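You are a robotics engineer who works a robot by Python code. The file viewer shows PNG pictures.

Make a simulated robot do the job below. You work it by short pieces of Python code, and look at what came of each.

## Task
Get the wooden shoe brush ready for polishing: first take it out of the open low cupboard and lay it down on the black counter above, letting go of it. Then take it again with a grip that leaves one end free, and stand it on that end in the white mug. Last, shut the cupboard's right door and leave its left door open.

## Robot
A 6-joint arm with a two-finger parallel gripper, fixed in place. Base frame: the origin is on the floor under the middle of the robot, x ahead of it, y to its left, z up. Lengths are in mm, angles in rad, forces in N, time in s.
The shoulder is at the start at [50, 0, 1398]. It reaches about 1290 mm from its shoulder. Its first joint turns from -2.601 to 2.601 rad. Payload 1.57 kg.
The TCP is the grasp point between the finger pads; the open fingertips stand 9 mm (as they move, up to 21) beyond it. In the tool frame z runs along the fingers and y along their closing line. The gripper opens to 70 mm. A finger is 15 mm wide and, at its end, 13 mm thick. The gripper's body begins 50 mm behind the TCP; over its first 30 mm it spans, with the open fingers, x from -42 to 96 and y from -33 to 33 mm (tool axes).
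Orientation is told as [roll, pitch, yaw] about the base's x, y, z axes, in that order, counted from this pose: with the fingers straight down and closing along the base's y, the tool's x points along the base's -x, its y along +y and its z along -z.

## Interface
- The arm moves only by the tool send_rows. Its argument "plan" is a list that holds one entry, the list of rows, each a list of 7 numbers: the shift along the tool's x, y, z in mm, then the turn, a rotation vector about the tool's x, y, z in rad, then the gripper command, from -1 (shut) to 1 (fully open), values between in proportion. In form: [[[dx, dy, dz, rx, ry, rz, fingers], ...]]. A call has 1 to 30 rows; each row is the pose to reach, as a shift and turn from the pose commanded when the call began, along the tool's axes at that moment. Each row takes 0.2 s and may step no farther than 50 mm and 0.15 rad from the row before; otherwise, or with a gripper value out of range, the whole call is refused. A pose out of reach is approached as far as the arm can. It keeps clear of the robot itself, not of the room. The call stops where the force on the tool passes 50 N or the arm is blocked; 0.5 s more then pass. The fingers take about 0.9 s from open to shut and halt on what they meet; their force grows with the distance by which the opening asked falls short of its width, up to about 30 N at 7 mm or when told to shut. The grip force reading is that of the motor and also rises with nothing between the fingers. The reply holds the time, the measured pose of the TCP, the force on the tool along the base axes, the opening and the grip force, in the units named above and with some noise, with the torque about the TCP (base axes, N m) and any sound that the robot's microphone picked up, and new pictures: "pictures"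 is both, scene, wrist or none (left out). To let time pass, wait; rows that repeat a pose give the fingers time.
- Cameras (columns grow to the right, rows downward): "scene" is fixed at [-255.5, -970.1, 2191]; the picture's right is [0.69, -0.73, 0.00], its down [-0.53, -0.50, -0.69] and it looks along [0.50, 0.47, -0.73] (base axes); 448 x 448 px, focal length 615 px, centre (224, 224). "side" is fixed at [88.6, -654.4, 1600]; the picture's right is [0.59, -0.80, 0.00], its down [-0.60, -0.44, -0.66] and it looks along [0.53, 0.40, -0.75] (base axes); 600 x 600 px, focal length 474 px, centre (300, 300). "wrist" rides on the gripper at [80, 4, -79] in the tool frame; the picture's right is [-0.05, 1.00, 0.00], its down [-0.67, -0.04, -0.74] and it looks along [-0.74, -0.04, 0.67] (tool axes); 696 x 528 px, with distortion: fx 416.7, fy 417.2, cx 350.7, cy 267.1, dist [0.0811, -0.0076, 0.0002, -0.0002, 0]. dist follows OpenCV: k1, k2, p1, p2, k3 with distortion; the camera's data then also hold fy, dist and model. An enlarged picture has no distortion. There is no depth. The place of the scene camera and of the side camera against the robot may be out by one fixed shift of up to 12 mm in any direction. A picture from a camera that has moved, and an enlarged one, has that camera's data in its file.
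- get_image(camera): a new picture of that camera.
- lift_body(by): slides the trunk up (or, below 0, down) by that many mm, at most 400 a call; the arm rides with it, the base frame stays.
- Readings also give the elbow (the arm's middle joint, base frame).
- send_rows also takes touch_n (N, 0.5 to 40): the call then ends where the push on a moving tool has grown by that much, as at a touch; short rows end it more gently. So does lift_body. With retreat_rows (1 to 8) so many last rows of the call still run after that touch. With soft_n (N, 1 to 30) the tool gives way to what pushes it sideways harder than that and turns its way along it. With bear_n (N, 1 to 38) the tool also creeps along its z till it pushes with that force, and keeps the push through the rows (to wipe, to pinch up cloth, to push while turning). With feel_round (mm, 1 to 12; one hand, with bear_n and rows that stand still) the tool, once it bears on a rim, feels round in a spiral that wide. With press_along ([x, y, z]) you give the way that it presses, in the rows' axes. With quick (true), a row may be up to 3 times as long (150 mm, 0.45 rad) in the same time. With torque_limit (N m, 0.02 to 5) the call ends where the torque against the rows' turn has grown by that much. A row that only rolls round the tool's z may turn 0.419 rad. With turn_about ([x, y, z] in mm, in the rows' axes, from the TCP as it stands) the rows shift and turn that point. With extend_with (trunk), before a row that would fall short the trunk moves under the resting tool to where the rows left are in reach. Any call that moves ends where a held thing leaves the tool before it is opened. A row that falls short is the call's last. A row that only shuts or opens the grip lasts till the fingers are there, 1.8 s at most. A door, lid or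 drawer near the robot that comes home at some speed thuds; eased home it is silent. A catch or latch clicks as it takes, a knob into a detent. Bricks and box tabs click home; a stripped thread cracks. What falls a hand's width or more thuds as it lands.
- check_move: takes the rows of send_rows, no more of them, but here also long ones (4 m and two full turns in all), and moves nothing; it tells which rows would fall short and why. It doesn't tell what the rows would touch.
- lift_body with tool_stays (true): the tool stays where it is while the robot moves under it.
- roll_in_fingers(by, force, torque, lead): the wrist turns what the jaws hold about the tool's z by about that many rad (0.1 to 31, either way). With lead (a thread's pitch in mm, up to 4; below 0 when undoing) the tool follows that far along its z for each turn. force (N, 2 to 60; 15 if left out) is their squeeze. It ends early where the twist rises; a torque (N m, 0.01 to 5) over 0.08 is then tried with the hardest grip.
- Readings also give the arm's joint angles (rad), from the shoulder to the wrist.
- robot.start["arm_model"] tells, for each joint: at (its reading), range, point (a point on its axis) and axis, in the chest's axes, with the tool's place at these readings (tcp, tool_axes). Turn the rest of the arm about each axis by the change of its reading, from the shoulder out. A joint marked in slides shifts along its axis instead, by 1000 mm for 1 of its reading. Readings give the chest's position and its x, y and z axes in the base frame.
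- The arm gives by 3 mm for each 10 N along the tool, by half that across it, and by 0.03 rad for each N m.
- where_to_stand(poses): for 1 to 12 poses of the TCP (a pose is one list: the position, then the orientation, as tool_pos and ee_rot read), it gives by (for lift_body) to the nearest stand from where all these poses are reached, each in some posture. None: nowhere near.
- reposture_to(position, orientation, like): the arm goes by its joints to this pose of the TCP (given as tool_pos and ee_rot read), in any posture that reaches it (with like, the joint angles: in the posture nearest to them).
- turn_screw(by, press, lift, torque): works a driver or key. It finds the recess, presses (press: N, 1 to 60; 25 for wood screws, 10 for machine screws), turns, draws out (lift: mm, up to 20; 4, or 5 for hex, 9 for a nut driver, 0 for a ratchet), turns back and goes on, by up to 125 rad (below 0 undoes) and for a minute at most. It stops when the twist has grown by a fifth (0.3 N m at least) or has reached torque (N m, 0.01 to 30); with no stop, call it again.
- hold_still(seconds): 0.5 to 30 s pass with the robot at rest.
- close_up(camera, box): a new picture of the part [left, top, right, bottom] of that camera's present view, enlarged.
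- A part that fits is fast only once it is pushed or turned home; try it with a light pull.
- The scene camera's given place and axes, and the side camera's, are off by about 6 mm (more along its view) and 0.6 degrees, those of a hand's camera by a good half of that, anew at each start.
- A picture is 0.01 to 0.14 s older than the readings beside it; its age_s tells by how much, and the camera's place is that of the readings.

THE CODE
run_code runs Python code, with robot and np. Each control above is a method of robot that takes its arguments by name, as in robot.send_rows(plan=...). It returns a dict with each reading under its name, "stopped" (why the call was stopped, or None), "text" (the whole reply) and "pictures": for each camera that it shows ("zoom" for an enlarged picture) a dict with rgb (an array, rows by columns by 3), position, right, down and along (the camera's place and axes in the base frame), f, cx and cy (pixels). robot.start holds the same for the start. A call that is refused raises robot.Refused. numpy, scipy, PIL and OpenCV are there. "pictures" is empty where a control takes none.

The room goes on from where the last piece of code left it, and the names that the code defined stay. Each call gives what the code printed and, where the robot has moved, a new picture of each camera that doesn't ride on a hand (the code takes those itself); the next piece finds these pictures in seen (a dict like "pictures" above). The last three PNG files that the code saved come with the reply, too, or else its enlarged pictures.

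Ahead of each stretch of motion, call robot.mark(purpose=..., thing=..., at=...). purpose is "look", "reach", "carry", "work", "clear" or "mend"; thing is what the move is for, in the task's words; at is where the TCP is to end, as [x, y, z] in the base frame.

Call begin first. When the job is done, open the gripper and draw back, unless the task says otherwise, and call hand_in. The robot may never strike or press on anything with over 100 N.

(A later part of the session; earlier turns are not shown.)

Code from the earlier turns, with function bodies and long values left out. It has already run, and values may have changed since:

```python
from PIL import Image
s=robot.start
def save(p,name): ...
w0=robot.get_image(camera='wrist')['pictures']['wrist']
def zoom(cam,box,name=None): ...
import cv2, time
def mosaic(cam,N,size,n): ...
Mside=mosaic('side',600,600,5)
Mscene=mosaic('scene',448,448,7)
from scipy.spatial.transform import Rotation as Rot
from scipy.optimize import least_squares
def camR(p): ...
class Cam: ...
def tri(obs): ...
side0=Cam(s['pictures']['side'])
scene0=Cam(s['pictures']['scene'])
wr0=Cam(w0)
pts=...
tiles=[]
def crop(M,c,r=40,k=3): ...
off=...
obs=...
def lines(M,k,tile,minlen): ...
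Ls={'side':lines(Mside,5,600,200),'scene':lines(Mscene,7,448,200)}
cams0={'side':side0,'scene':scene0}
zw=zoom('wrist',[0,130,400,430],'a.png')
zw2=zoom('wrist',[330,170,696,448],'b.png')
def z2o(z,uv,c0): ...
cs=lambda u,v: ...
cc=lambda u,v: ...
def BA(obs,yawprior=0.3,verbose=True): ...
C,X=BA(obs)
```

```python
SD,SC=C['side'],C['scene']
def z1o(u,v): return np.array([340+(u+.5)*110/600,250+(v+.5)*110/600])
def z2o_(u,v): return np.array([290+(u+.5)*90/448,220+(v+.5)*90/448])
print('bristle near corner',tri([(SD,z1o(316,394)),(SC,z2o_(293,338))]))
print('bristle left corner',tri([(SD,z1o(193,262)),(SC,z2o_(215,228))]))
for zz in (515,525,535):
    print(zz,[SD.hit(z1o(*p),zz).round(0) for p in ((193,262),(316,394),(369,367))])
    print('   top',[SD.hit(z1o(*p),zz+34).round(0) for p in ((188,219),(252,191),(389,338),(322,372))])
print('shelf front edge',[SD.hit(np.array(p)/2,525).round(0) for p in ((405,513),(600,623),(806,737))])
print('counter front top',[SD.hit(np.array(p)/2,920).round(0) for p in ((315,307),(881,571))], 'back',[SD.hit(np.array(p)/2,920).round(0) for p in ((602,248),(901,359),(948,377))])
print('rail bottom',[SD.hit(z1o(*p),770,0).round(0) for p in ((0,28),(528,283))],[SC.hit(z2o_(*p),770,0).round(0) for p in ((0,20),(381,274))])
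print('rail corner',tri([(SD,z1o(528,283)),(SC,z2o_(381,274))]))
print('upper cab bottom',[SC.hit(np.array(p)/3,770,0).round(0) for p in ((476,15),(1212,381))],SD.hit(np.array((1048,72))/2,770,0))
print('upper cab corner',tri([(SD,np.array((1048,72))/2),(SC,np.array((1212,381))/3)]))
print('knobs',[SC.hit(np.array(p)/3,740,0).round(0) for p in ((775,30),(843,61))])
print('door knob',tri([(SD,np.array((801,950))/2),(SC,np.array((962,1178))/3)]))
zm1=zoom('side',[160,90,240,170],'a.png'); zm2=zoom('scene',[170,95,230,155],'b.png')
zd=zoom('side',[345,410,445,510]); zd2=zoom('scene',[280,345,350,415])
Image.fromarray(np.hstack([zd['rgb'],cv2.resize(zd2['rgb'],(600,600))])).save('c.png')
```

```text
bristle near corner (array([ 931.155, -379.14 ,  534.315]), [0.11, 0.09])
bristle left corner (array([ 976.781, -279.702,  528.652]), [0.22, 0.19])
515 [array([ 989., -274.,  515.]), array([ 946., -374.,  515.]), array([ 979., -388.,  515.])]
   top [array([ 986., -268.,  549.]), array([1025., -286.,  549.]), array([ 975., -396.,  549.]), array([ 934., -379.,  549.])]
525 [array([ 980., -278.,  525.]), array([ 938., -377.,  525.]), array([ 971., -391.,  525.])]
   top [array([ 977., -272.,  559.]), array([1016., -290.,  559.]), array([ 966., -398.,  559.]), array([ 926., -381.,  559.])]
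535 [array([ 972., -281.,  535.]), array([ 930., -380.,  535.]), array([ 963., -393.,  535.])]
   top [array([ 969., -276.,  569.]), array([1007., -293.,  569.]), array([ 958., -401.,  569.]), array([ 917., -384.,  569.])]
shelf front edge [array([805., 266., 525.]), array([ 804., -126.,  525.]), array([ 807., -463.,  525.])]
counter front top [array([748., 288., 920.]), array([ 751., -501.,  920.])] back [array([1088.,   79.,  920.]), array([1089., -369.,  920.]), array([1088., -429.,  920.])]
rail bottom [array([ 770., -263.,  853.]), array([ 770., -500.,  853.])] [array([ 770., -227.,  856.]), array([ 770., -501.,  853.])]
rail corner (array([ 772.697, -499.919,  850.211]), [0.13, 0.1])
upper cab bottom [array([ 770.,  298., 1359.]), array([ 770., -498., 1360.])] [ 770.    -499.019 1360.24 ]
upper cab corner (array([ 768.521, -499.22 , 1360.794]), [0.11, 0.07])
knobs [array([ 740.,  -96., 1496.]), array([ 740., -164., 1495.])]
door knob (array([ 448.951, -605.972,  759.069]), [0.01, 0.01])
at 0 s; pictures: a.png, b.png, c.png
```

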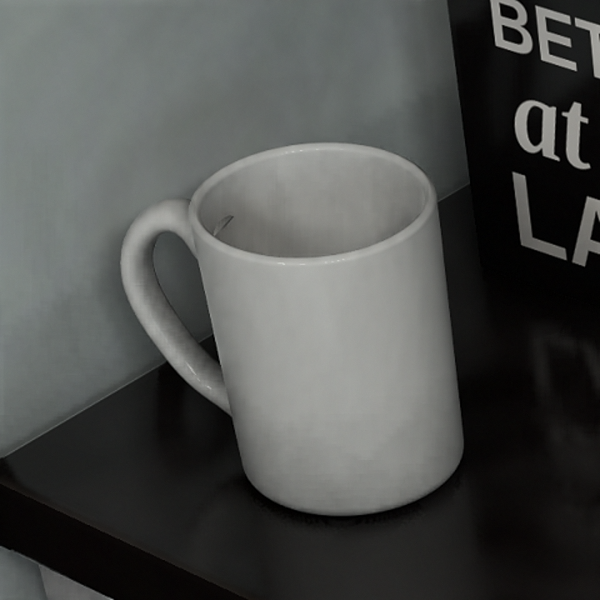

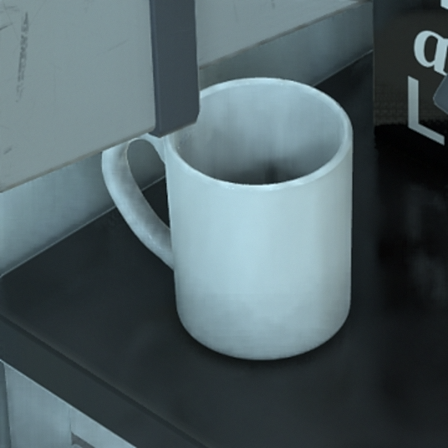

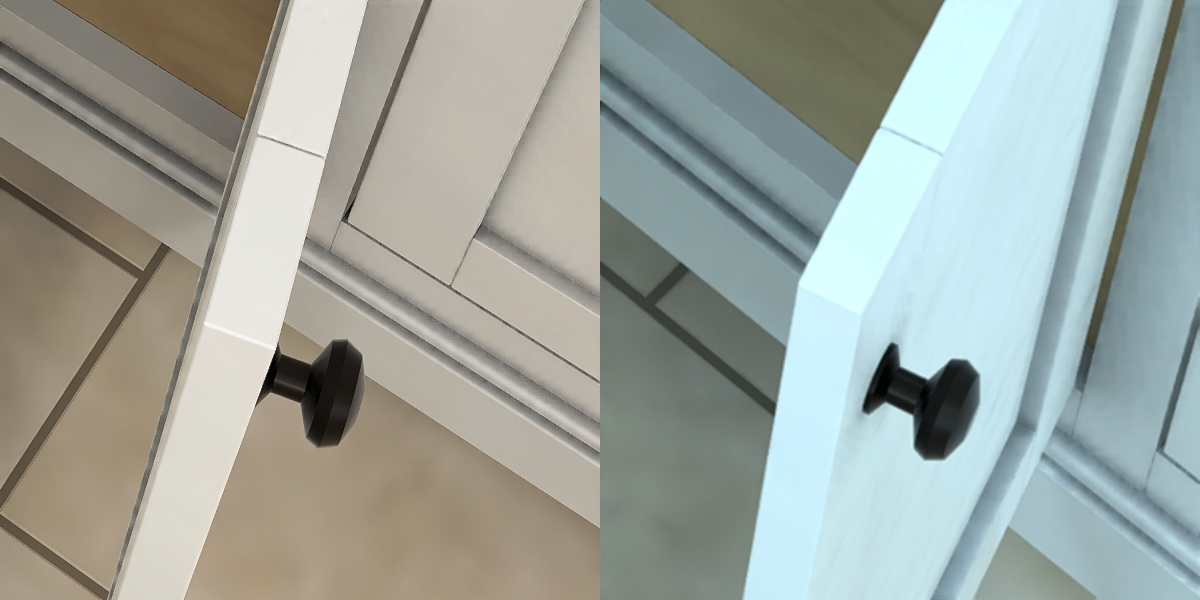

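```python
def zo(box,W,u,v): k=(box[2]-box[0])/W; return np.array([box[0]+(u+.5)*k,box[1]+(v+.5)*k])
b1=[160,90,240,170]; b2=[170,95,230,155]
rim=[(SD,zo(b1,600,*p)) for p in ((188,211),(205,181),(250,155),(320,142),(385,150),(425,173),(437,197),(420,228),(370,254),(300,265),(240,258),(200,236))]+[(SC,zo(b2,448,*p)) for p in ((205,89),(260,77),(315,88),(345,112),(353,134),(338,164),(300,185),(255,191),(205,182),(172,160))]
base=[(SD,zo(b1,600,*p)) for p in ((260,494),(300,511),(345,516),(400,507),(445,483))]+[(SC,zo(b2,448,*p)) for p in ((190,333),(225,354),(265,360),(305,352),(338,331))]
def f(x):
    return [np.linalg.norm(c.hit(uv,x[2])[:2]-x[:2])-x[3] for c,uv in rim]
so=least_squares(f,[830,180,1020,40]); print('rim',so.x,np.round(so.fun,1))
def f2(x):
    return list(f(x))+[np.linalg.norm(c.hit(uv,x[4])[:2]-x[:2])-(x[3]-1) for c,uv in base]
so=least_squares(f2,[830,180,1020,40,920]); print('rim+base',so.x,np.round(so.fun,1))
bd=[345,410,445,510]; bd2=[280,345,350,415]
for a,b in (((258,135),(881,128)),((324,157),(942,154)),((206,323),(799,284)),((277,347),(860,314))):
    print('door',tri([(SD,zo(bd,600,*a)),(SC,zo(bd2,600,b[0]-600,b[1]))]),SD.hit(zo(bd,600,*a),850))
# wrist model overlay
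def overlay(M,k,c,segs,box,name=None,sc=1):
    im=cv2.resize(M[int(box[1]*k):int(box[3]*k),int(box[0]*k):int(box[2]*k)],None,fx=sc,fy=sc).copy()
    for S in segs:
        p=(c.proj(S)-np.array(box[:2]))*k*sc
        cv2.polylines(im,[np.round(p).astype(np.int32)],False,(255,0,0),1,cv2.LINE_AA)
    if name: Image.fromarray(im).save(name)
    return im
def circ(c,ax,r):
    ax=np.array(ax,float); a=np.cross(ax,[0.3,0.5,0.8]); a/=np.linalg.norm(a); b=np.cross(ax,a); t=np.linspace(0,2*np.pi,50)[:,None]
    return np.array(c)+r*(np.cos(t)*a+np.sin(t)*b)
Wc=np.array([722,-132,1399.]); er=np.array([0.9814,-0.192,0]); et=np.array([-0.192,-0.9814,0]); ez=np.array([0,0,1.])
def rect(c,a,b): return np.array([c+a+b,c+a-b,c-a-b,c-a+b,c+a+b])
segs=[circ(Wc+et*30,et,40),circ(Wc-et*30,et,40),circ(Wc-er*100,er,50),circ(Wc-ez*90,ez,37),rect(Wc-er*110,et*40,ez*42),rect(Wc-er*240,et*48,ez*52),rect(Wc-er*355,et*56,ez*60),np.array([Wc,Wc+et*55])]
overlay(Mscene,7,SC,segs,[100,20,310,160],'a.png')
overlay(Mside,5,SD,segs,[0,0,320,120],'b.png');
```

```text
rim [ 831.155  190.707 1013.903   40.022] [ 0.1 -0.2  0.3  0.5 -0.1 -0.7  0.1  0.3  0.2  0.1  0.2 -0.2 -0.5  0.4  0.  -0.4  0.1  0.2  0.2 -0.3 -0.3  0.1]
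rim+base [ 831.909  191.466 1013.281   39.983  922.754] [ 0.3  0.1  0.6  0.8  0.  -0.6  0.1  0.2  0.1  0.1  0.2 -0.1 -0.6  0.2 -0.1 -0.4  0.2  0.3  0.4  0.  -0.   0.2 -0.2  0.1  0.8  0.7 -0.2 -1.3 -0.5  0.2 -0.4
 -0.9]
door (array([ 460.858, -560.096,  848.195]), [0.08, 0.05]) [ 460.086 -560.335  850.   ]
door (array([ 465.908, -578.078,  848.634]), [0.03, 0.02]) [ 465.16  -578.208  850.   ]
door (array([ 405.065, -575.298,  849.496]), [0.18, 0.12]) [ 405.142 -575.432  850.   ]
door (array([ 410.064, -593.544,  849.548]), [0.44, 0.29]) [ 410.583 -593.758  850.   ]
at 0 s; pictures: a.png, b.png
```

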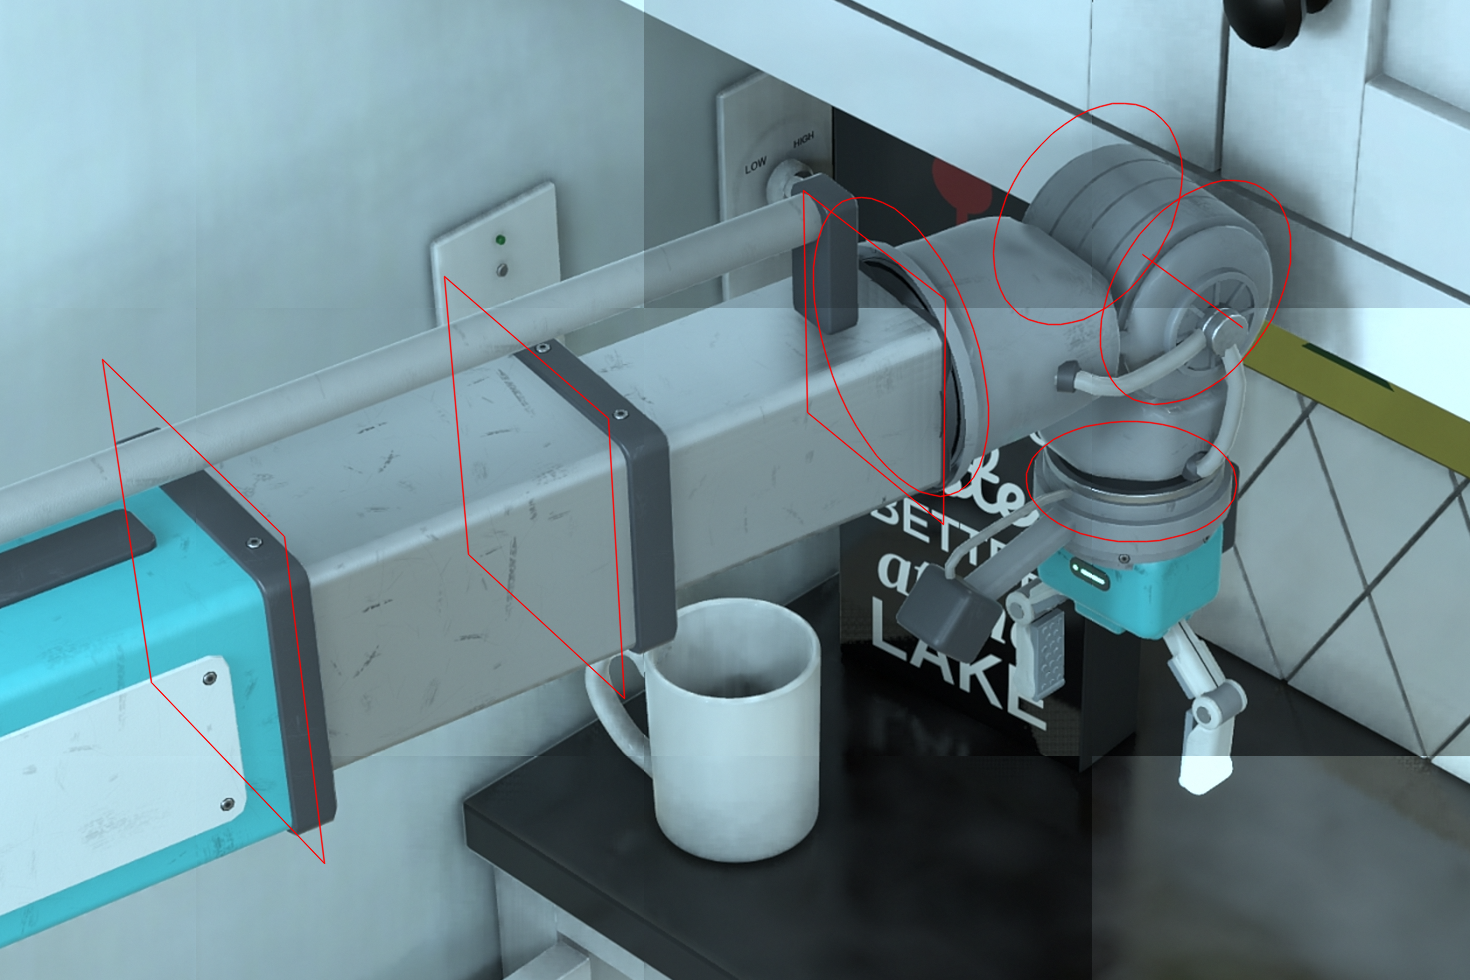

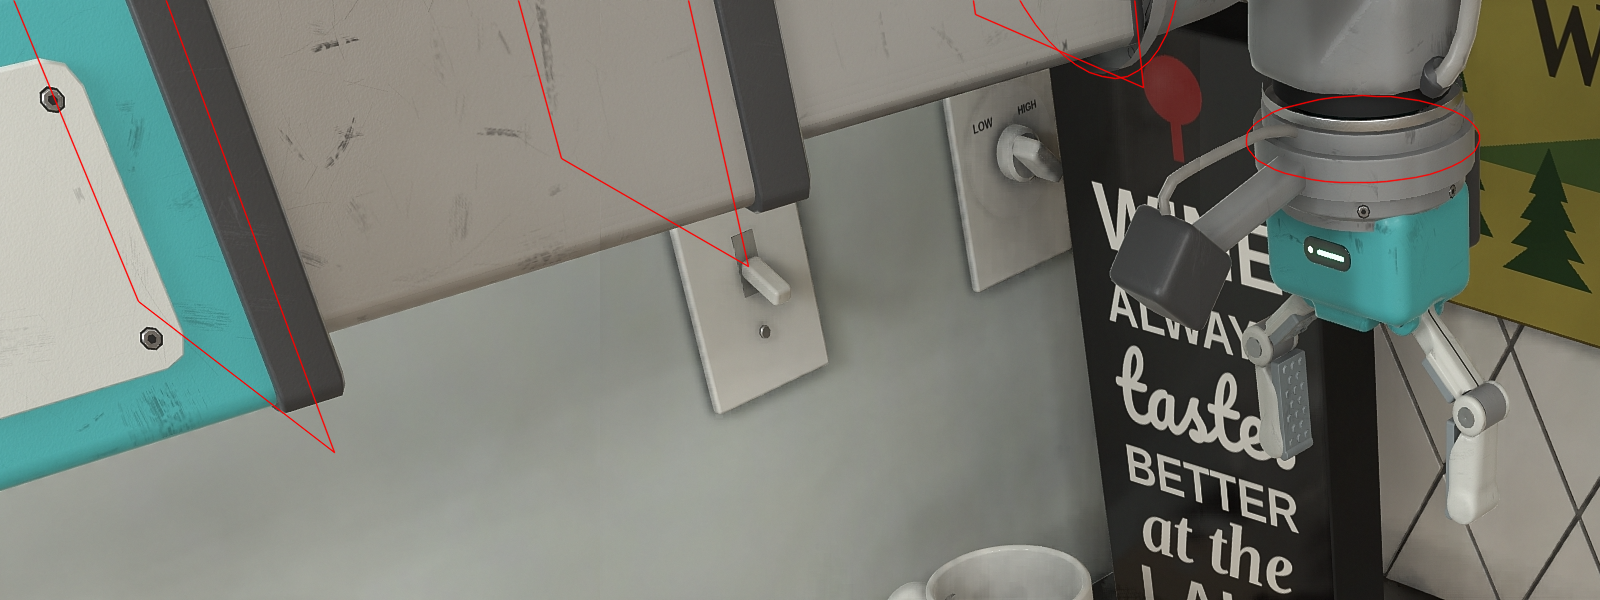

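```python
def hitplane(c,uv,P0,n):
    d=c.ray(uv); return c.C+d*((P0-c.C)@n)/(d@n)
ov=lambda u,v:np.array([100+u/7,20+v/7])
for nm,p,o in (('holder top mid',(825,188),0),('holder top near',(845,203),8),('holder foot near',(845,331),8),('tube mid',(700,258),0),('tube mid',(300,400),0),('screw L',(543,347),-20),('screw R',(621,414),20),('screw mid',(582,380),0),('boom near top edge',(800,395),35),('boom near bottom',(800,543),35)):
    P=hitplane(SC,ov(*p),Wc+et*o,et)-Wc; print(nm,round(P@er),round(P[2]))
print('rear holder',(lambda P:(P@er,P[2]))(hitplane(SC,np.array([36,368])/3,Wc,et)-Wc))
bb=[368,278,420,330]
zb=zoom('side',bb); Image.fromarray(cv2.resize(zb['rgb'],(1200,1200),interpolation=cv2.INTER_CUBIC)).save('a.png')
bb2=[325,250,365,290]
zb2=zoom('scene',bb2); Image.fromarray(cv2.resize(zb2['rgb'],(896,896),interpolation=cv2.INTER_CUBIC)).save('b.png')
```

```text
holder top mid -128 68
holder top near -126 66
holder foot near -127 20
tube mid -176 60
tube mid -318 62
screw L -222 35
screw R -219 30
screw mid -221 33
boom near top edge -162 24
boom near bottom -163 -31
rear holder (np.float64(-601.8453186124902), np.float64(67.46950078034115))
at 0 s; pictures: a.png, b.png
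```

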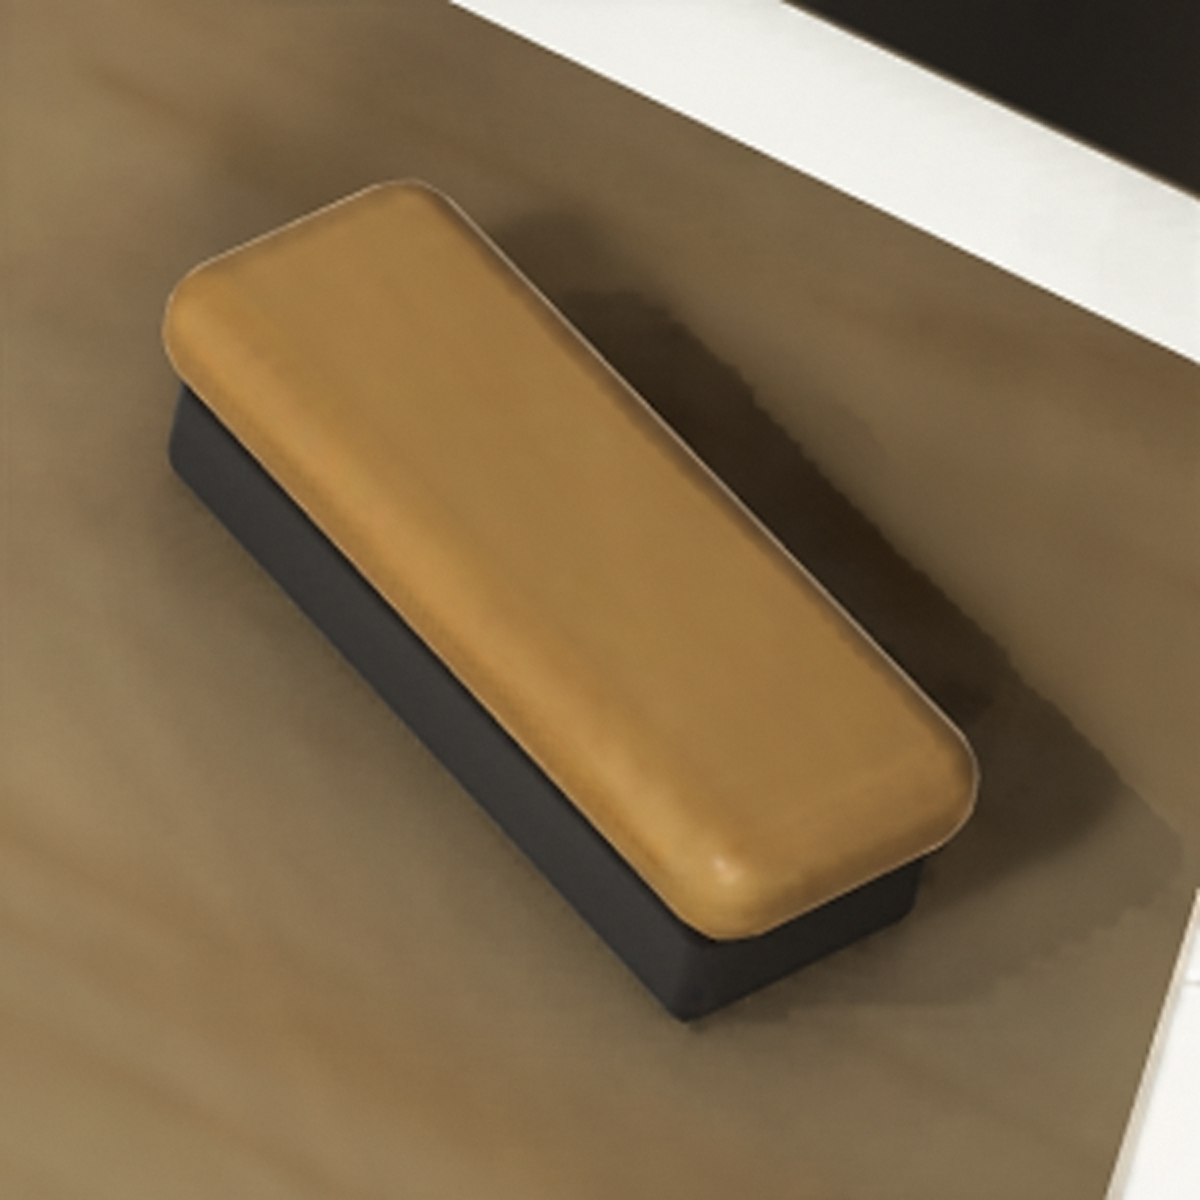

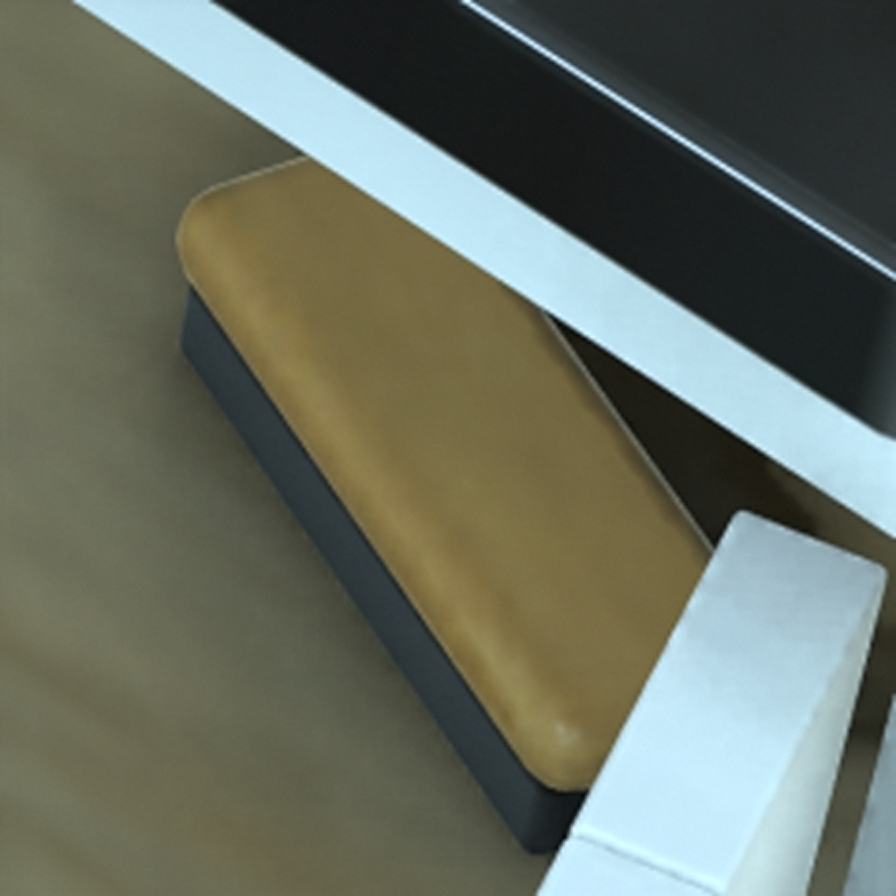

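```python
from scipy.spatial import ConvexHull
sph=np.array([[np.cos(a)*np.cos(b),np.sin(a)*np.cos(b),np.sin(b)] for a in np.linspace(0,2*np.pi,24,endpoint=False) for b in np.linspace(-np.pi/2,np.pi/2,13)])
SG=np.array([[i,j,k] for i in(-1,1) for j in(-1,1) for k in(-1,1)])
def rbox(c,h,r): return ((np.array(c)+SG*(np.array(h)-r))[:,None]+r*sph[None]).reshape(-1,3)
def sil_d(c,P,uvs):
    H=ConvexHull(c.proj(P)); return (np.array(uvs)@H.equations[:,:2].T+H.equations[:,2]).max(1)
woodS=[zo(bb,1200,*p) for p in ((163,330),(172,290),(195,268),(290,224),(380,183),(412,179),(440,190),(600,356),(800,564),(962,733),(979,775),(970,815),(940,847),(850,893),(760,935),(720,940),(690,927),(500,728),(300,512),(180,378))]
brS=[zo(bb,1200,*p) for p in ((176,410),(169,455),(178,477),(300,608),(500,824),(670,1008),(688,1022),(720,1010),(800,971),(900,921),(913,905),(920,875))]
woodC=[zo(bb2,896,*p) for p in ((300,156),(205,189),(183,210),(176,240),(190,285),(350,517),(525,767),(560,790))]
brC=[zo(bb2,896,*p) for p in ((184,315),(182,350),(350,597),(520,843),(538,854))]
def brushpts(x):
    cx,cy,z0,yaw,L,W,H,hb,r,m1,m2=x; Rz=Rot.from_rotvec([0,0,yaw]).as_matrix()
    w=rbox([0,0,(H+hb)/2],[L/2,W/2,(H-hb)/2],r)@Rz.T+[cx,cy,z0]; b=rbox([0,0,hb/2+2],[L/2-m1,W/2-m2,hb/2+2],2)@Rz.T+[cx,cy,z0]
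    return w,b
def fb(x):
    w,b=brushpts(x)
    return np.r_[sil_d(SD,w,woodS)/.15,sil_d(SD,b,brS)/.15,sil_d(SC,w,woodC)/.3,sil_d(SC,b,brC)/.3,(x[2]-527)/4,(x[9]-x[10])/1]
so=least_squares(fb,[968,-337,527,1.14,120,44,36,18,6,3,3],x_scale='jac'); bx=so.x; print(bx,np.degrees(bx[3]),abs(so.fun).max(),np.sqrt(np.diag(np.linalg.inv(so.jac.T@so.jac))))
# kinematics
R0=np.diag([-1.,1,-1]); LT=186.1; SH=np.array([49.5,-0.3])
def Rof(e): return Rot.from_euler('xyz',e).as_matrix()@R0
def eof(R): return Rot.from_matrix(R@R0.T).as_euler('xyz')
rv=lambda v:Rot.from_rotvec(v).as_matrix()
def fk(q,zc):  # q: q1, radius, q4,q5,q6
    A=rv([0,0,-q[0]]); W=np.r_[SH,zc]+A[:,0]*q[1]
    R=A@rv([q[2],0,0])@rv([0,-(q[3]+np.pi/2),0])@rv([0,0,-q[4]])@R0
    return W+R[:,2]*LT,R
def ik(P,R):
    W=P-R[:,2]*LT; d=W[:2]-SH; q1=-np.arctan2(d[1],d[0]); M=rv([0,0,q1])@R@R0.T
    z=-M[:,2]; q5=-np.arccos(np.clip(z[0],-1,1)); q4=np.arctan2(z[1],-z[2])
    N=(rv([q4,0,0])@rv([0,-(q5+np.pi/2),0])).T@M; q6=-np.arctan2(N[1,0],N[0,0])
    return np.array([q1,np.hypot(*d),q4,q5,q6]),W[2]
print(ik(np.array(s['tool_pos']),Rof(s['ee_rot'])))
def Rgrip(yaw,tilt): # camera toward the free end, fingers lean toward it
    return rv([0,0,yaw])@R0@rv([0,tilt,0])
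for t in (0,20,30,45):
    R=Rgrip(bx[3],np.radians(t)); print(t,R[:,2],R[:,0],ik(np.array([bx[0],bx[1],555]),R), robot.where_to_stand(poses=[[bx[0],bx[1],555]+list(eof(R))])['text'])
```

```text
[ 971.161 -335.283  528.973    1.161  119.699   44.186   35.945   16.992    8.505    5.252    3.995] 66.52446910497538 1.2569432899687585 [2.304 0.848 2.756 0.004 1.243 1.177 0.709 0.696 1.433 0.611 0.595]
(array([  0.194, 684.986,  -0.   ,  -1.572,  -0.194]), np.float64(1398.0999069500078))
0 [ 0.  0. -1.] [-0.398 -0.917  0.   ] (array([  0.349, 980.649,  -0.   ,  -1.571,  -1.51 ]), np.float64(741.1)) by: None
20 [-0.136 -0.314 -0.94 ] [-0.374 -0.862  0.342] (array([  0.284, 986.584,  -0.347,  -1.614,  -1.453]), np.float64(729.8767967282575)) by: None
30 [-0.199 -0.459 -0.866] [-0.345 -0.794  0.5  ] (array([  0.255, 990.695,  -0.518,  -1.648,  -1.436]), np.float64(716.167327644284)) by: None
45 [-0.282 -0.649 -0.707] [-0.282 -0.649  0.707] (array([  0.217, 997.373,  -0.776,  -1.707,  -1.433]), np.float64(686.5925719788165)) by: None
at 0 s; pictures: scene, side
```

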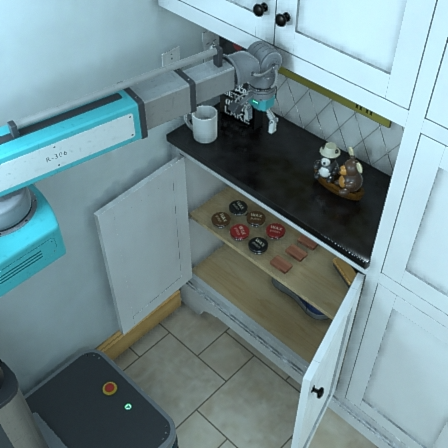

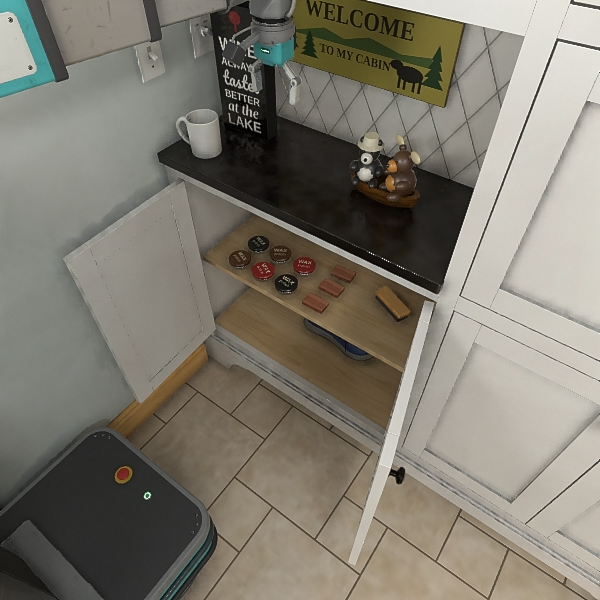

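```python
R=Rgrip(bx[3],np.radians(20))
for dz in (0,-100,-130,-200,-400,-500,-600,-650,-670,-700,-800):
    zc=1398.5+dz; P=np.array([bx[0],bx[1],zc+R[2,2]*LT])
    print(dz,robot.where_to_stand(poses=[list(P)+list(eof(R))])['text'])
def rows_of(P0,R0_,poses,g):
    gs=g if hasattr(g,'__len__') else [g]*len(poses)
    return [[float(v) for v in np.r_[R0_.T@(P-P0),Rot.from_matrix(R0_.T@R).as_rotvec(),gg]] for (P,R),gg in zip(poses,gs)]
Pc=np.array([722.0,-131.9,1212.7]); Rc=R0.copy()
q0,zc0=ik(Pc,Rc); print(q0,zc0)
q1=np.array([0.284,640,-0.347,-1.614,-1.453])
print(robot.check_move(plan=[rows_of(Pc,Rc,[fk(q0+(q1-q0)*t,zc0) for t in np.linspace(0,1,12)[1:]],1)])['text'])
for d in (1,2,3,5,8): print(d,robot.check_move(plan=[[[0,0,d,0,0,0,1]]])['text'][:130], robot.check_move(plan=[[[0,0,-d,0,0,0,1]]])['text'][:130])
print(fk(q1,zc0))
```

```text
0 by: 0.0
-100 by: -100.0
-130 by: None
-200 by: -200.0
-400 by: -400.0
-500 by: -500.0
-600 by: -600.0
-650 by: None
-670 by: None
-700 by: -700.0
-800 by: -800.0
[  0.193 685.255  -0.     -1.571  -0.193] 1398.8
every row is in reach
1 every row is in reach every row is in reach
2 every row is in reach every row is in reach
3 every row is in reach would fall short: row 1 (row 1: the arm can't take that pose from this posture; short by 3.0 mm and 0.0 rad; no clear posture reac
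5 would fall short: row 1 (row 1: the arm can't take that pose from this posture; short by 5.0 mm and 0.0 rad; no clear posture reac would fall short: row 1 (row 1: the arm can't take that pose from this posture; short by 5.0 mm and 0.0 rad; no clear posture reac
8 would fall short: row 1 (row 1: the arm can't take that pose from this posture; short by 8.0 mm and 0.0 rad; no clear posture reac would fall short: row 1 (row 1: the arm can't take that pose from this posture; short by 8.0 mm and 0.0 rad; no clear posture reac
(array([ 638.431, -238.071, 1223.955]), array([[-0.374, -0.917, -0.137],
       [-0.862,  0.398, -0.314],
       [ 0.342,  0.   , -0.94 ]]))
at 0 s; pictures: scene, side
```

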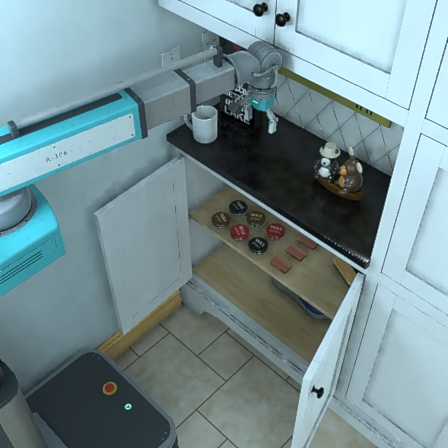

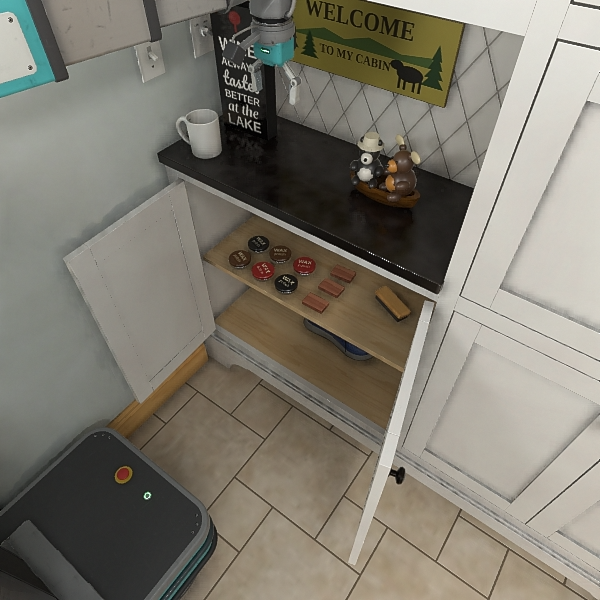

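```python
log=[]
def show(r):
    global last
    last=r; log.append({k:v for k,v in r.items() if k!='pictures'})
    print(r['text']); 
    if 'tool_pos' in r: print('  err',np.array(r['tool_pos'])-Pc, Rot.from_matrix(Rof(r['ee_rot'])@Rc.T).as_rotvec(),' q',ik(np.array(r['tool_pos']),Rof(r['ee_rot'])))
def ease(n,a=0.3):
    t=(np.arange(2000)+.5)/2000; v=np.minimum(1,np.minimum(t,1-t)/a); v=np.sin(v*np.pi/2); c=np.r_[0,np.cumsum(v)]/v.sum()
    return np.interp(np.arange(1,n+1)/n,np.linspace(0,1,2001),c)
def steps(poses):
    pp=[(Pc,Rc)]+list(poses)
    return max(np.linalg.norm(b[0]-a[0]) for a,b in zip(pp,pp[1:])),max(Rot.from_matrix(a[1].T@b[1]).magnitude() for a,b in zip(pp,pp[1:]))
def send(poses,g,**kw):
    global Pc,Rc
    rows=rows_of(Pc,Rc,poses,g)
    ck=robot.check_move(plan=[rows])['text']
    assert ck.startswith('every row'),ck
    r=robot.send_rows(plan=[rows],**kw)
    if r['stopped']: Pc,Rc=np.array(r['tool_pos']),Rof(r['ee_rot'])
    else: Pc,Rc=poses[-1][0].copy(),poses[-1][1].copy()
    show(r); return r
def lift(by,**kw):
    global Pc
    r=robot.lift_body(by=float(by),**kw)
    if r['stopped']: Pc=np.r_[Pc[:2],r['tool_pos'][2]]
    else: Pc=Pc+[0,0,by]
    show(r); return r
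def jpath(qt,n):
    q,zc=ik(Pc,Rc); return [fk(q+(np.array(qt)-q)*t,zc) for t in ease(n)]
Rg1=Rgrip(bx[3],np.radians(30)); Pg1=np.array([bx[0],bx[1],556.])
qg1,zg1=ik(Pg1,Rg1); qa=qg1.copy(); qa[1]=630
ps=jpath(qa,13); print(steps(ps))
robot.mark(purpose='reach',thing='wooden shoe brush',at=[float(v) for v in Pg1])
r=send(ps,1)
assert not r['stopped']
r=lift(-400)
w1=robot.get_image(camera='wrist')['pictures']['wrist']; Image.fromarray(cv2.resize(w1['rgb'],None,fx=2,fy=2,interpolation=cv2.INTER_CUBIC)).save('a.png')
```

```text
(np.float64(15.189084653260128), 0.12611644453131057)
time_s: 3.1
tool_pos: [623.5, -244.8, 1237.3]
ee_rot: [0.003, 0.524, 1.162]
wrist_force: [0.1, 0.1, 0.6]
moment: [-0.02, 0.0, 0.0]
width: 69.3
gripper_force: 0.1
joint angles: [0.255, 0.0, 0.084, 0.068, -0.518, -1.651, -1.436]
elbow: [566.1, -133.8, 1398.1]
joints allow a turn about the tool's z of: [4.363, -1.571]
trunk travel left (down, up): [-893.0, 77.0]
chest position: [-0.2, -0.3, 1398.9]
chest axes: [[1.0, -0.0002, -0.0003], [0.0002, 1.0, 0.0], [0.0003, 0.0, 1.0]]
  err [ 1.396 -0.405 -0.333] [ 0.001  0.003 -0.001]  q (array([  0.255, 631.929,  -0.518,  -1.651,  -1.437]), np.float64(1398.4292556578976))
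time_s: 8.0
tool_pos: [622.0, -244.7, 836.5]
ee_rot: [0.001, 0.523, 1.158]
wrist_force: [-1.1, -1.3, -0.1]
moment: [0.05, 0.02, 0.01]
width: 69.3
gripper_force: 0.0
joint angles: [0.255, 0.0, 0.084, 0.068, -0.518, -1.651, -1.435]
elbow: [561.8, -134.6, 998.3]
trunk travel left (down, up): [-493.0, 477.0]
chest position: [0.4, -0.7, 997.4]
chest axes: [[1.0, -0.0001, -0.0001], [0.0001, 1.0, 0.0], [0.0001, 0.0, 1.0]]
  err [-0.104 -0.305 -1.133] [ 0.001  0.001 -0.004]  q (array([  0.256, 630.427,  -0.518,  -1.65 ,  -1.434]), np.float64(997.7229342070369))
at 8 s; pictures: scene, side, a.png
```

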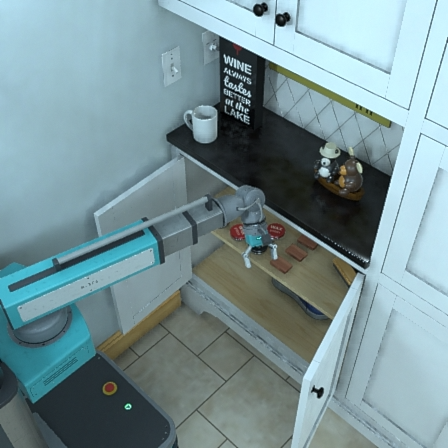

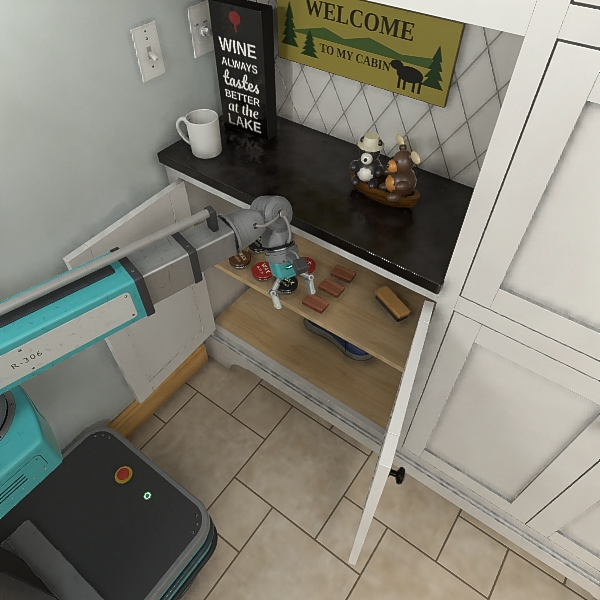

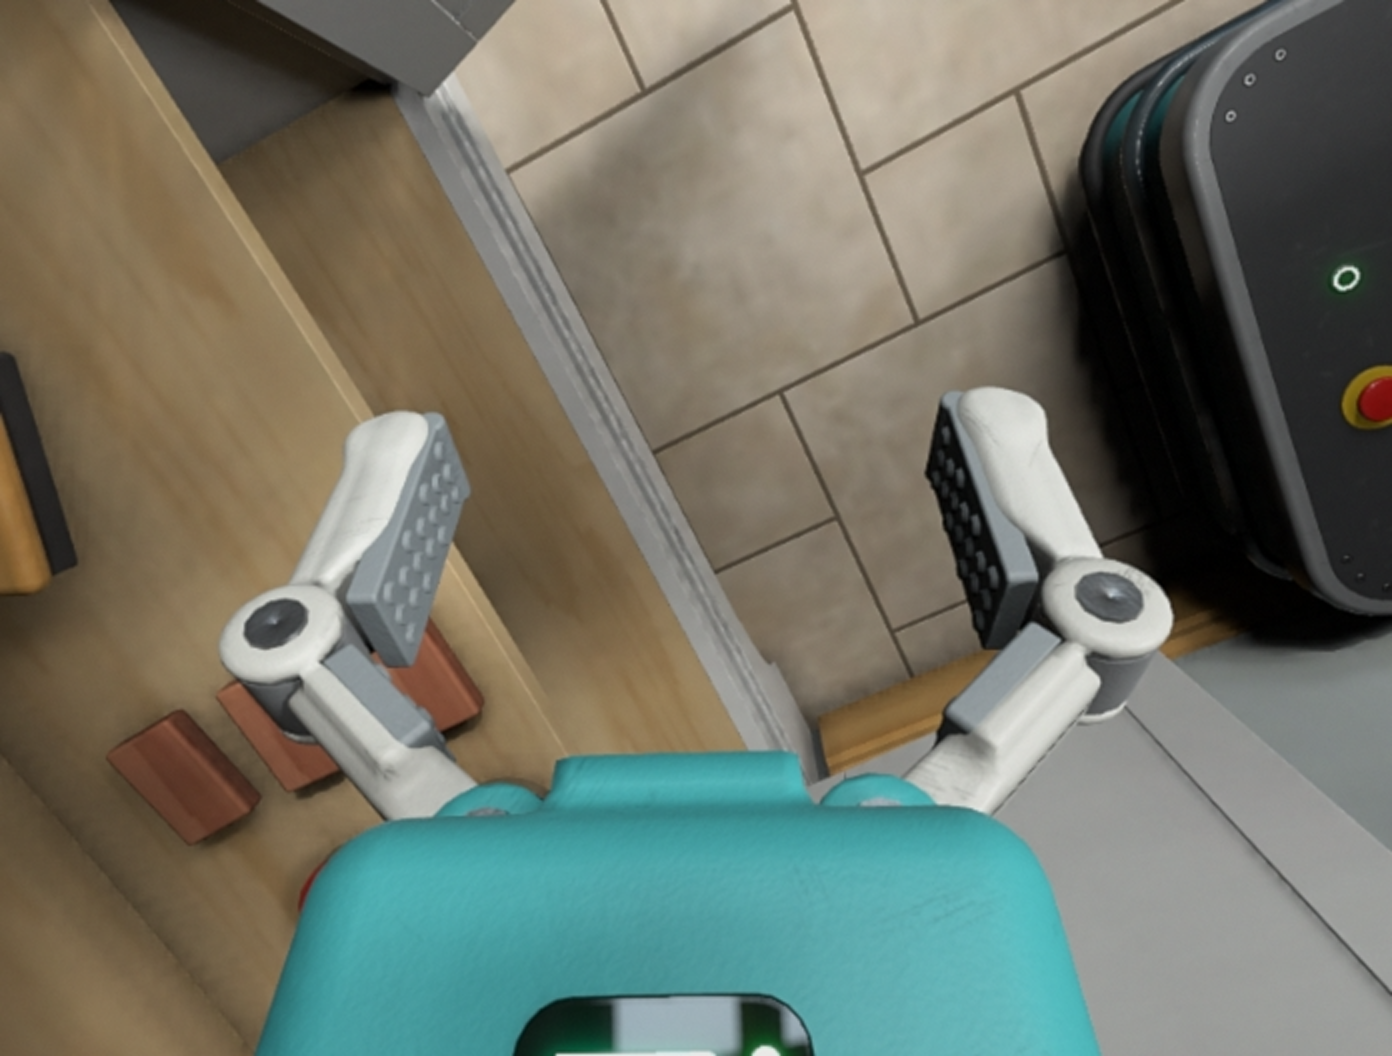

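```python
T={'0':(np.array(s['tool_pos']),Rof(s['ee_rot'])),'1':(np.array(r['tool_pos']),Rof(r['ee_rot']))}
h1=[262,255,322,315]; h2=[235,230,285,280]
a=zoom('side',h1); b=zoom('scene',h2)
Image.fromarray(np.hstack([a['rgb'],cv2.resize(b['rgb'],(600,600),interpolation=cv2.INTER_CUBIC)])).save('a.png')
for k,w in (('0',w0),('1',w1)):
    P,R=T[k]; print(R.T@(w['position']-P),(camR(w)@R).round(4).tolist())
W1=Cam(w1)
for n in ('f1','f2','f3','f6','f7','led','s4','s6','s1','s3','blk3'): print(n,W1.proj(X[n])*2)
```

```text
[ 78.578   5.9   -78.021] [[-0.053, 0.9986, 0.0016], [-0.6658, -0.0342, -0.7454], [-0.7443, -0.0406, 0.6666]]
[ 79.54    3.029 -80.072] [[-0.0532, 0.9986, 0.0005], [-0.6675, -0.0352, -0.7438], [-0.7428, -0.0399, 0.6684]]
f1 [894.624 630.12 ]
f2 [841.253 514.142]
f3 [782.225 388.104]
f6 [921.019 320.236]
f7 [862.304 169.745]
led [1353.59   271.646]
s4 [1238.096  107.855]
s6 [1289.152   44.229]
s1 [1395.573  583.051]
s3 [1355.713  554.872]
blk3 [183.042 708.187]
at 8 s; pictures: a.png
```

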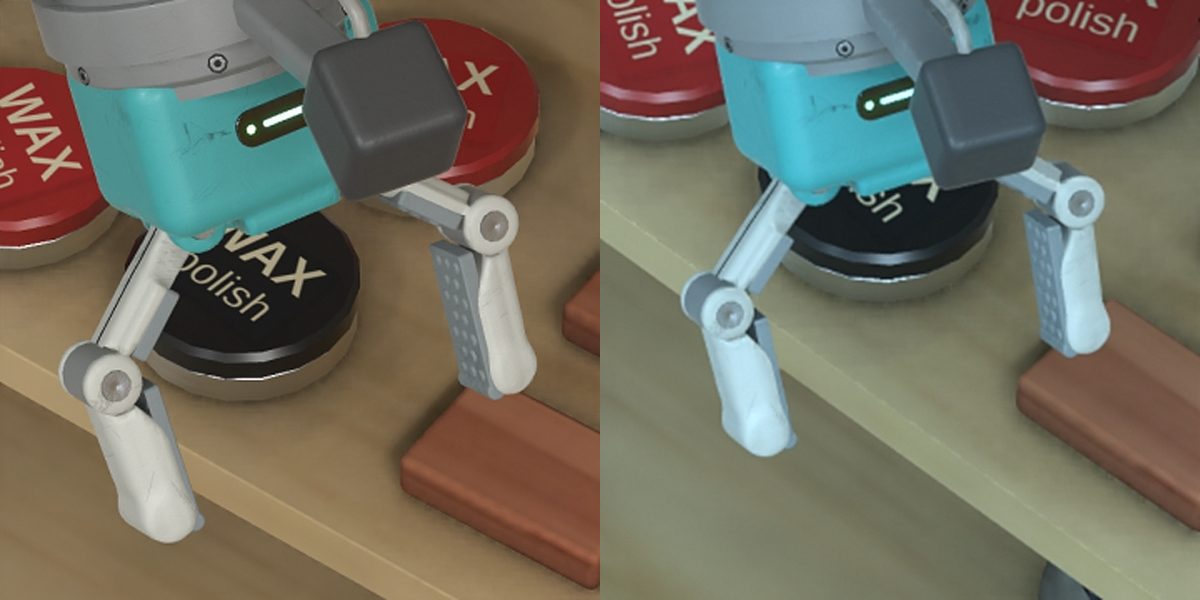

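```python
import copy
from scipy.sparse import lil_matrix
Rm=(camR(w0)@T['0'][1]+camR(w1)@T['1'][1])/2; U,_,Vt=np.linalg.svd(Rm); Rm=U@Vt; pm=np.array([80,4,-79.])
def wcam(P,R,dr=np.zeros(3),dt=np.zeros(3)):
    c=copy.copy(wr0); c.R=Rm@rv(dr).T@R.T; c.C=P+R@(pm+dt); return c
def pose_from(w):
    R=camR(w).T@Rm; return w['position']-R@pm,R
def avgpose(L):
    return np.mean([p for p,_ in L],0),Rot.from_matrix([R for _,R in L]).mean().as_matrix()
def nowpose(n=6):
    ws=[robot.get_image(camera='wrist')['pictures']['wrist'] for _ in range(n)]
    return avgpose([pose_from(w) for w in ws]+[(np.array(last['tool_pos']),Rof(last['ee_rot']))]),ws
T['0']=avgpose([T['0'],pose_from(w0),(np.array([722.0,-131.9,1212.8]),R0)])
T['1'],ws=nowpose(); print([w['position'] for w in ws]); print(T['1'][0],Pc,eof(T['1'][1]),eof(Rc))
h=lambda u,v:np.array([u+.5,v+.5])/2
for n,p in dict(f3=(783,391),f6=(918,322),f7=(862,174),f2=(837,519),f1=(895,631),led=(1346,278),s4=(1231,116),s6=(1280,54),s3=(1346,558),s1=(1385,589)).items(): obs[n]['w1']=h(*p)
obs['brA']={'side':zo(bb,1200,688,1022),'scene':zo(bb2,896,536,854),'w1':h(12,354)}
obs['brB']={'side':zo(bb,1200,172,468),'scene':zo(bb2,896,183,356),'w1':h(77,564)}
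tobs={'pivL':{('side','0'):obs['pivL']['side'],('scene','0'):obs['pivL']['scene'],('w0','0'):obs['pivL']['w0'],('side','1'):zo(h1,600,116,385),('scene','1'):zo(h2,600,130,314)},
      'pivR':{('side','0'):obs['pivR']['side'],('scene','0'):obs['pivR']['scene'],('w0','0'):obs['pivR']['w0'],('side','1'):zo(h1,600,494,226),('scene','1'):zo(h2,600,481,204)},
      'hled':{('side','0'):obs['hled']['side'],('scene','0'):obs['hled']['scene'],('side','1'):zo(h1,600,251,129),('scene','1'):zo(h2,600,269,105)}}
for n in ('pivL','pivR','hled','hs1','Rd_f1'): obs.pop(n,None)
LN={}
for k,r_ in (('side',[0.266,-0.267,0.359]),('scene',[-0.219,-0.126,-0.782])):
    c=cams0[k]; N=np.array([np.cross(c.ray(l[:2]),c.ray(l[2:])) for l in Ls[k]]); w=np.linalg.norm(N,axis=1); N/=w[:,None]
    D=N@rv(np.radians(r_)); ax=abs(D).argmin(1); ok=abs(D).min(1)<0.003; LN[k]=(N[ok],ax[ok],w[ok]/w.mean())
def BA2(pr=None):
    pn=list(obs); tn=list(tobs); Tn=list(T)
    def unpack(x):
        Cc={'side':side0.adj(x[0:3],x[3:6]),'scene':scene0.adj(x[6:9],x[9:12])}; k=22; TT={}
        for t in Tn:
            TT[t]=(T[t][0]+x[k:k+3],rv(x[k+3:k+6])@T[t][1]); k+=6; Cc['w'+t]=wcam(*TT[t],x[12:15],x[15:18])
        Y=x[k:k+3*len(tn)].reshape(-1,3); k+=3*len(tn)
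        return Cc,TT,Y,x[k:].reshape(-1,3)
    def f(x):
        Cc,TT,Y,XX=unpack(x); sh=x[18:21]; yaw=x[21]
        r=[x[0:3]/.008,(x[3:6]-sh)/6,x[6:9]/.008,(x[9:12]-sh)/6,x[12:15]/.005,x[15:18]/3,sh/6,[yaw/np.radians(.3)],(x[22:22+6*len(Tn)].reshape(-1,6)/[.6,.6,.6,.0015,.0015,.0015]).ravel()]
        for i,k in enumerate(('side','scene')):
            N,ax,w=LN[k]; r.append((N@rv(x[6*i:6*i+3]).T@rv([0,0,yaw]))[np.arange(len(ax)),ax]*w/.001)
        for c in Cc:
            ii=[i for i,n in enumerate(pn) if c in obs[n]]
            if ii: r.append(((Cc[c].proj(XX[ii])-np.array([obs[pn[i]][c] for i in ii]))/(0.6 if c[0]=='w' else 0.2)).ravel())
        r.append([P[2] for n,P in zip(pn,XX) if n[0]=='f' and n[1].isdigit()])
        for n,P in zip(tn,Y):
            for (c,t),uv in tobs[n].items(): r.append((Cc[c].proj(TT[t][0]+TT[t][1]@P)-uv)/(0.6 if c[0]=='w' else 0.2))
        r.append((Y[0]-Y[1]*[1,-1,1])/0.3)
        return np.concatenate(r)
    x0=np.r_[np.zeros(22+6*len(Tn)),[8,45,-23,8,-45,-23,23,4,-70],np.array([X[n] if n in X else tri([(C[c],uv) for c,uv in obs[n].items() if c in C])[0] for n in pn]).ravel()]
    so=least_squares(f,x0,x_scale='jac'); so=least_squares(f,so.x,x_scale='jac',loss='soft_l1'); x=so.x
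    Cc,TT,Y,XX=unpack(x); sd=np.sqrt(np.diag(np.linalg.inv(so.jac.T@so.jac)))[-3*len(pn):].reshape(-1,3)
    for i,c in enumerate(('side','scene','wrist')): print(c,np.degrees(x[6*i:6*i+3]),x[6*i+3:6*i+6])
    print('yaw',np.degrees(x[21]),'cost',so.cost,len(so.fun)-len(x)); print(Y); print(x[22:22+6*len(Tn)].reshape(-1,6))
    for n,P,d in zip(pn,XX,sd):
        if pr is None or n in pr: print(n,P.round(1),d.round(1),[round(float(np.linalg.norm(Cc[c].proj(P)-uv)),2) for c,uv in obs[n].items()])
    return Cc,dict(zip(pn,XX)),x[12:15],x[15:18]
C,X,mdr,mdt=BA2(); SD,SC=C['side'],C['scene']
```

```text
[array([ 607.7, -270. ,  945.6]), array([ 607.7, -270. ,  945.6]), array([ 607.7, -270. ,  945.6]), array([ 607.7, -270. ,  945.6]), array([ 607.7, -270. ,  945.6]), array([ 607.7, -270. ,  945.6])]
[ 623.008 -244.384  837.068] [ 622.104 -244.395  837.633] [0.001 0.524 1.158] [0.    0.524 1.161]
side [-0.265  0.265 -0.262] [-3.031  3.005 -9.546]
scene [0.217 0.128 0.876] [-9.89   2.502 -6.041]
wrist [0.023 0.171 0.021] [ 1.379  1.803 -2.296]
yaw 0.09551340024929417 cost 64.43571216521991 313
[[  7.133  45.638 -25.308]
 [  7.125 -45.65  -25.302]
 [ 20.418   6.533 -70.352]]
[[ 0.029 -0.038 -0.106  0.    -0.001 -0.   ]
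 [ 0.004  0.02   0.204 -0.001  0.     0.   ]]
cntFL_top [754.7 297.9 914.6] [3.4 4.1 3.9] [0.02, 0.03]
cntFL_bot [755.9 299.  887.7] [3.6 4.4 4.2] [0.05, 0.06]
Ld_top [395.9 236.5 849.4] [2.1 3.7 3.7] [0.02, 0.03]
Ld_bot [396.6 217.4 206.6] [3.  6.  9.6] [0.11, 0.13]
shelfFL [809.1 270.1 521.5] [ 7.8  9.4 11.8] [0.07, 0.08]
f1 [608.1 211.1   0.3] [2. 2. 1.] [0.15, 0.2, 1.11]
f2 [608.2  46.9  -0.4] [1.7 1.8 1.1] [0.08, 0.09, 1.59]
f3 [ 608.5 -118.2    0.1] [1.5 1.6 1. ] [0.06, 0.06, 1.07]
f4 [ 773.6 -118.1   -0. ] [1.6 1.6 1. ] [0.04, 0.04]
f5 [772.5  46.9  -0. ] [1.8 1.7 1. ] [0.04, 0.04]
f6 [ 444.1 -118.1   -0.1] [1.5 1.7 1. ] [0.17, 0.1, 0.75]
f7 [ 443.8 -283.1   -0. ] [1.4 1.6 1. ] [0.2, 0.08, 0.66]
f8 [443.4 210.6  -0. ] [1.9 2.1 1. ] [0.08, 0.09]
led [205.2 -50.5 267.1] [1.4 1.9 2.2] [0.04, 0.06, 0.06]
s1 [232.6 210.4 261.1] [1.7 2.3 2.7] [0.12, 0.13, 0.27]
s3 [254.  171.  264.1] [1.7 2.2 2.7] [0.09, 0.15, 0.87]
s4 [ 248.6 -194.   266.7] [1.2 1.7 2. ] [0.03, 0.05, 0.2]
s6 [ 211.6 -215.9  266.3] [1.2 1.8 2. ] [0.06, 0.07, 0.05]
a1 [ 338.2 -106.  1418. ] [1.2 1.8 2.2] [0.01, 0.02]
a2 [ 338.1 -106.2 1371.4] [1.2 1.8 2.2] [0.0, 0.0]
nose [ 893.3 -235.3 1024.1] [1.3 0.8 2.5] [0.04, 0.02, 0.25]
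sign [1078.9 -316.8 1089.6] [3.2 1.6 2.8] [0.07, 0.09]
Rd_h1 [ 765.5 -477.2  848.2] [3.4 1.4 4.4] [0.02, 0.03]
Rd_h2 [ 769.3 -496.9  849.9] [3.3 1.3 4.2] [0.08, 0.11]
t1 [ 770.6 -541.2  900.7] [2.8 1.2 3.6] [0.01, 0.02]
t2 [ 772.4 -538.1  852.2] [3.  1.2 3.9] [0.05, 0.07]
t3 [ 771.8 -537.9 1367.8] [1.7 1.  2.2] [0.04, 0.07]
blk1 [ 838.9 -179.9  519.2] [12.5  8.3 18.4] [0.01, 0.01]
blk2 [ 905.5 -189.6  533.9] [10.   6.1 13.6] [0.03, 0.03]
blk3 [ 980.8 -187.1  532.1] [ 8.9  5.  11.3] [0.01, 0.01]
hat [ 930.1 -225.1 1060.5] [1.4 0.9 2.5] [0.13, 0.09, 0.26]
wine [967.4  97.9 921.4] [3.5 2.6 3.6] [0.18, 0.13, 0.26]
brA [ 934.  -378.4  530.9] [1.9 1.1 2.7] [0.05, 0.12, 0.39]
brB [ 976.2 -280.5  531. ] [2.7 1.4 3.5] [0.09, 0.23, 0.56]
at 8 s; pictures: none, as the robot has not moved
```

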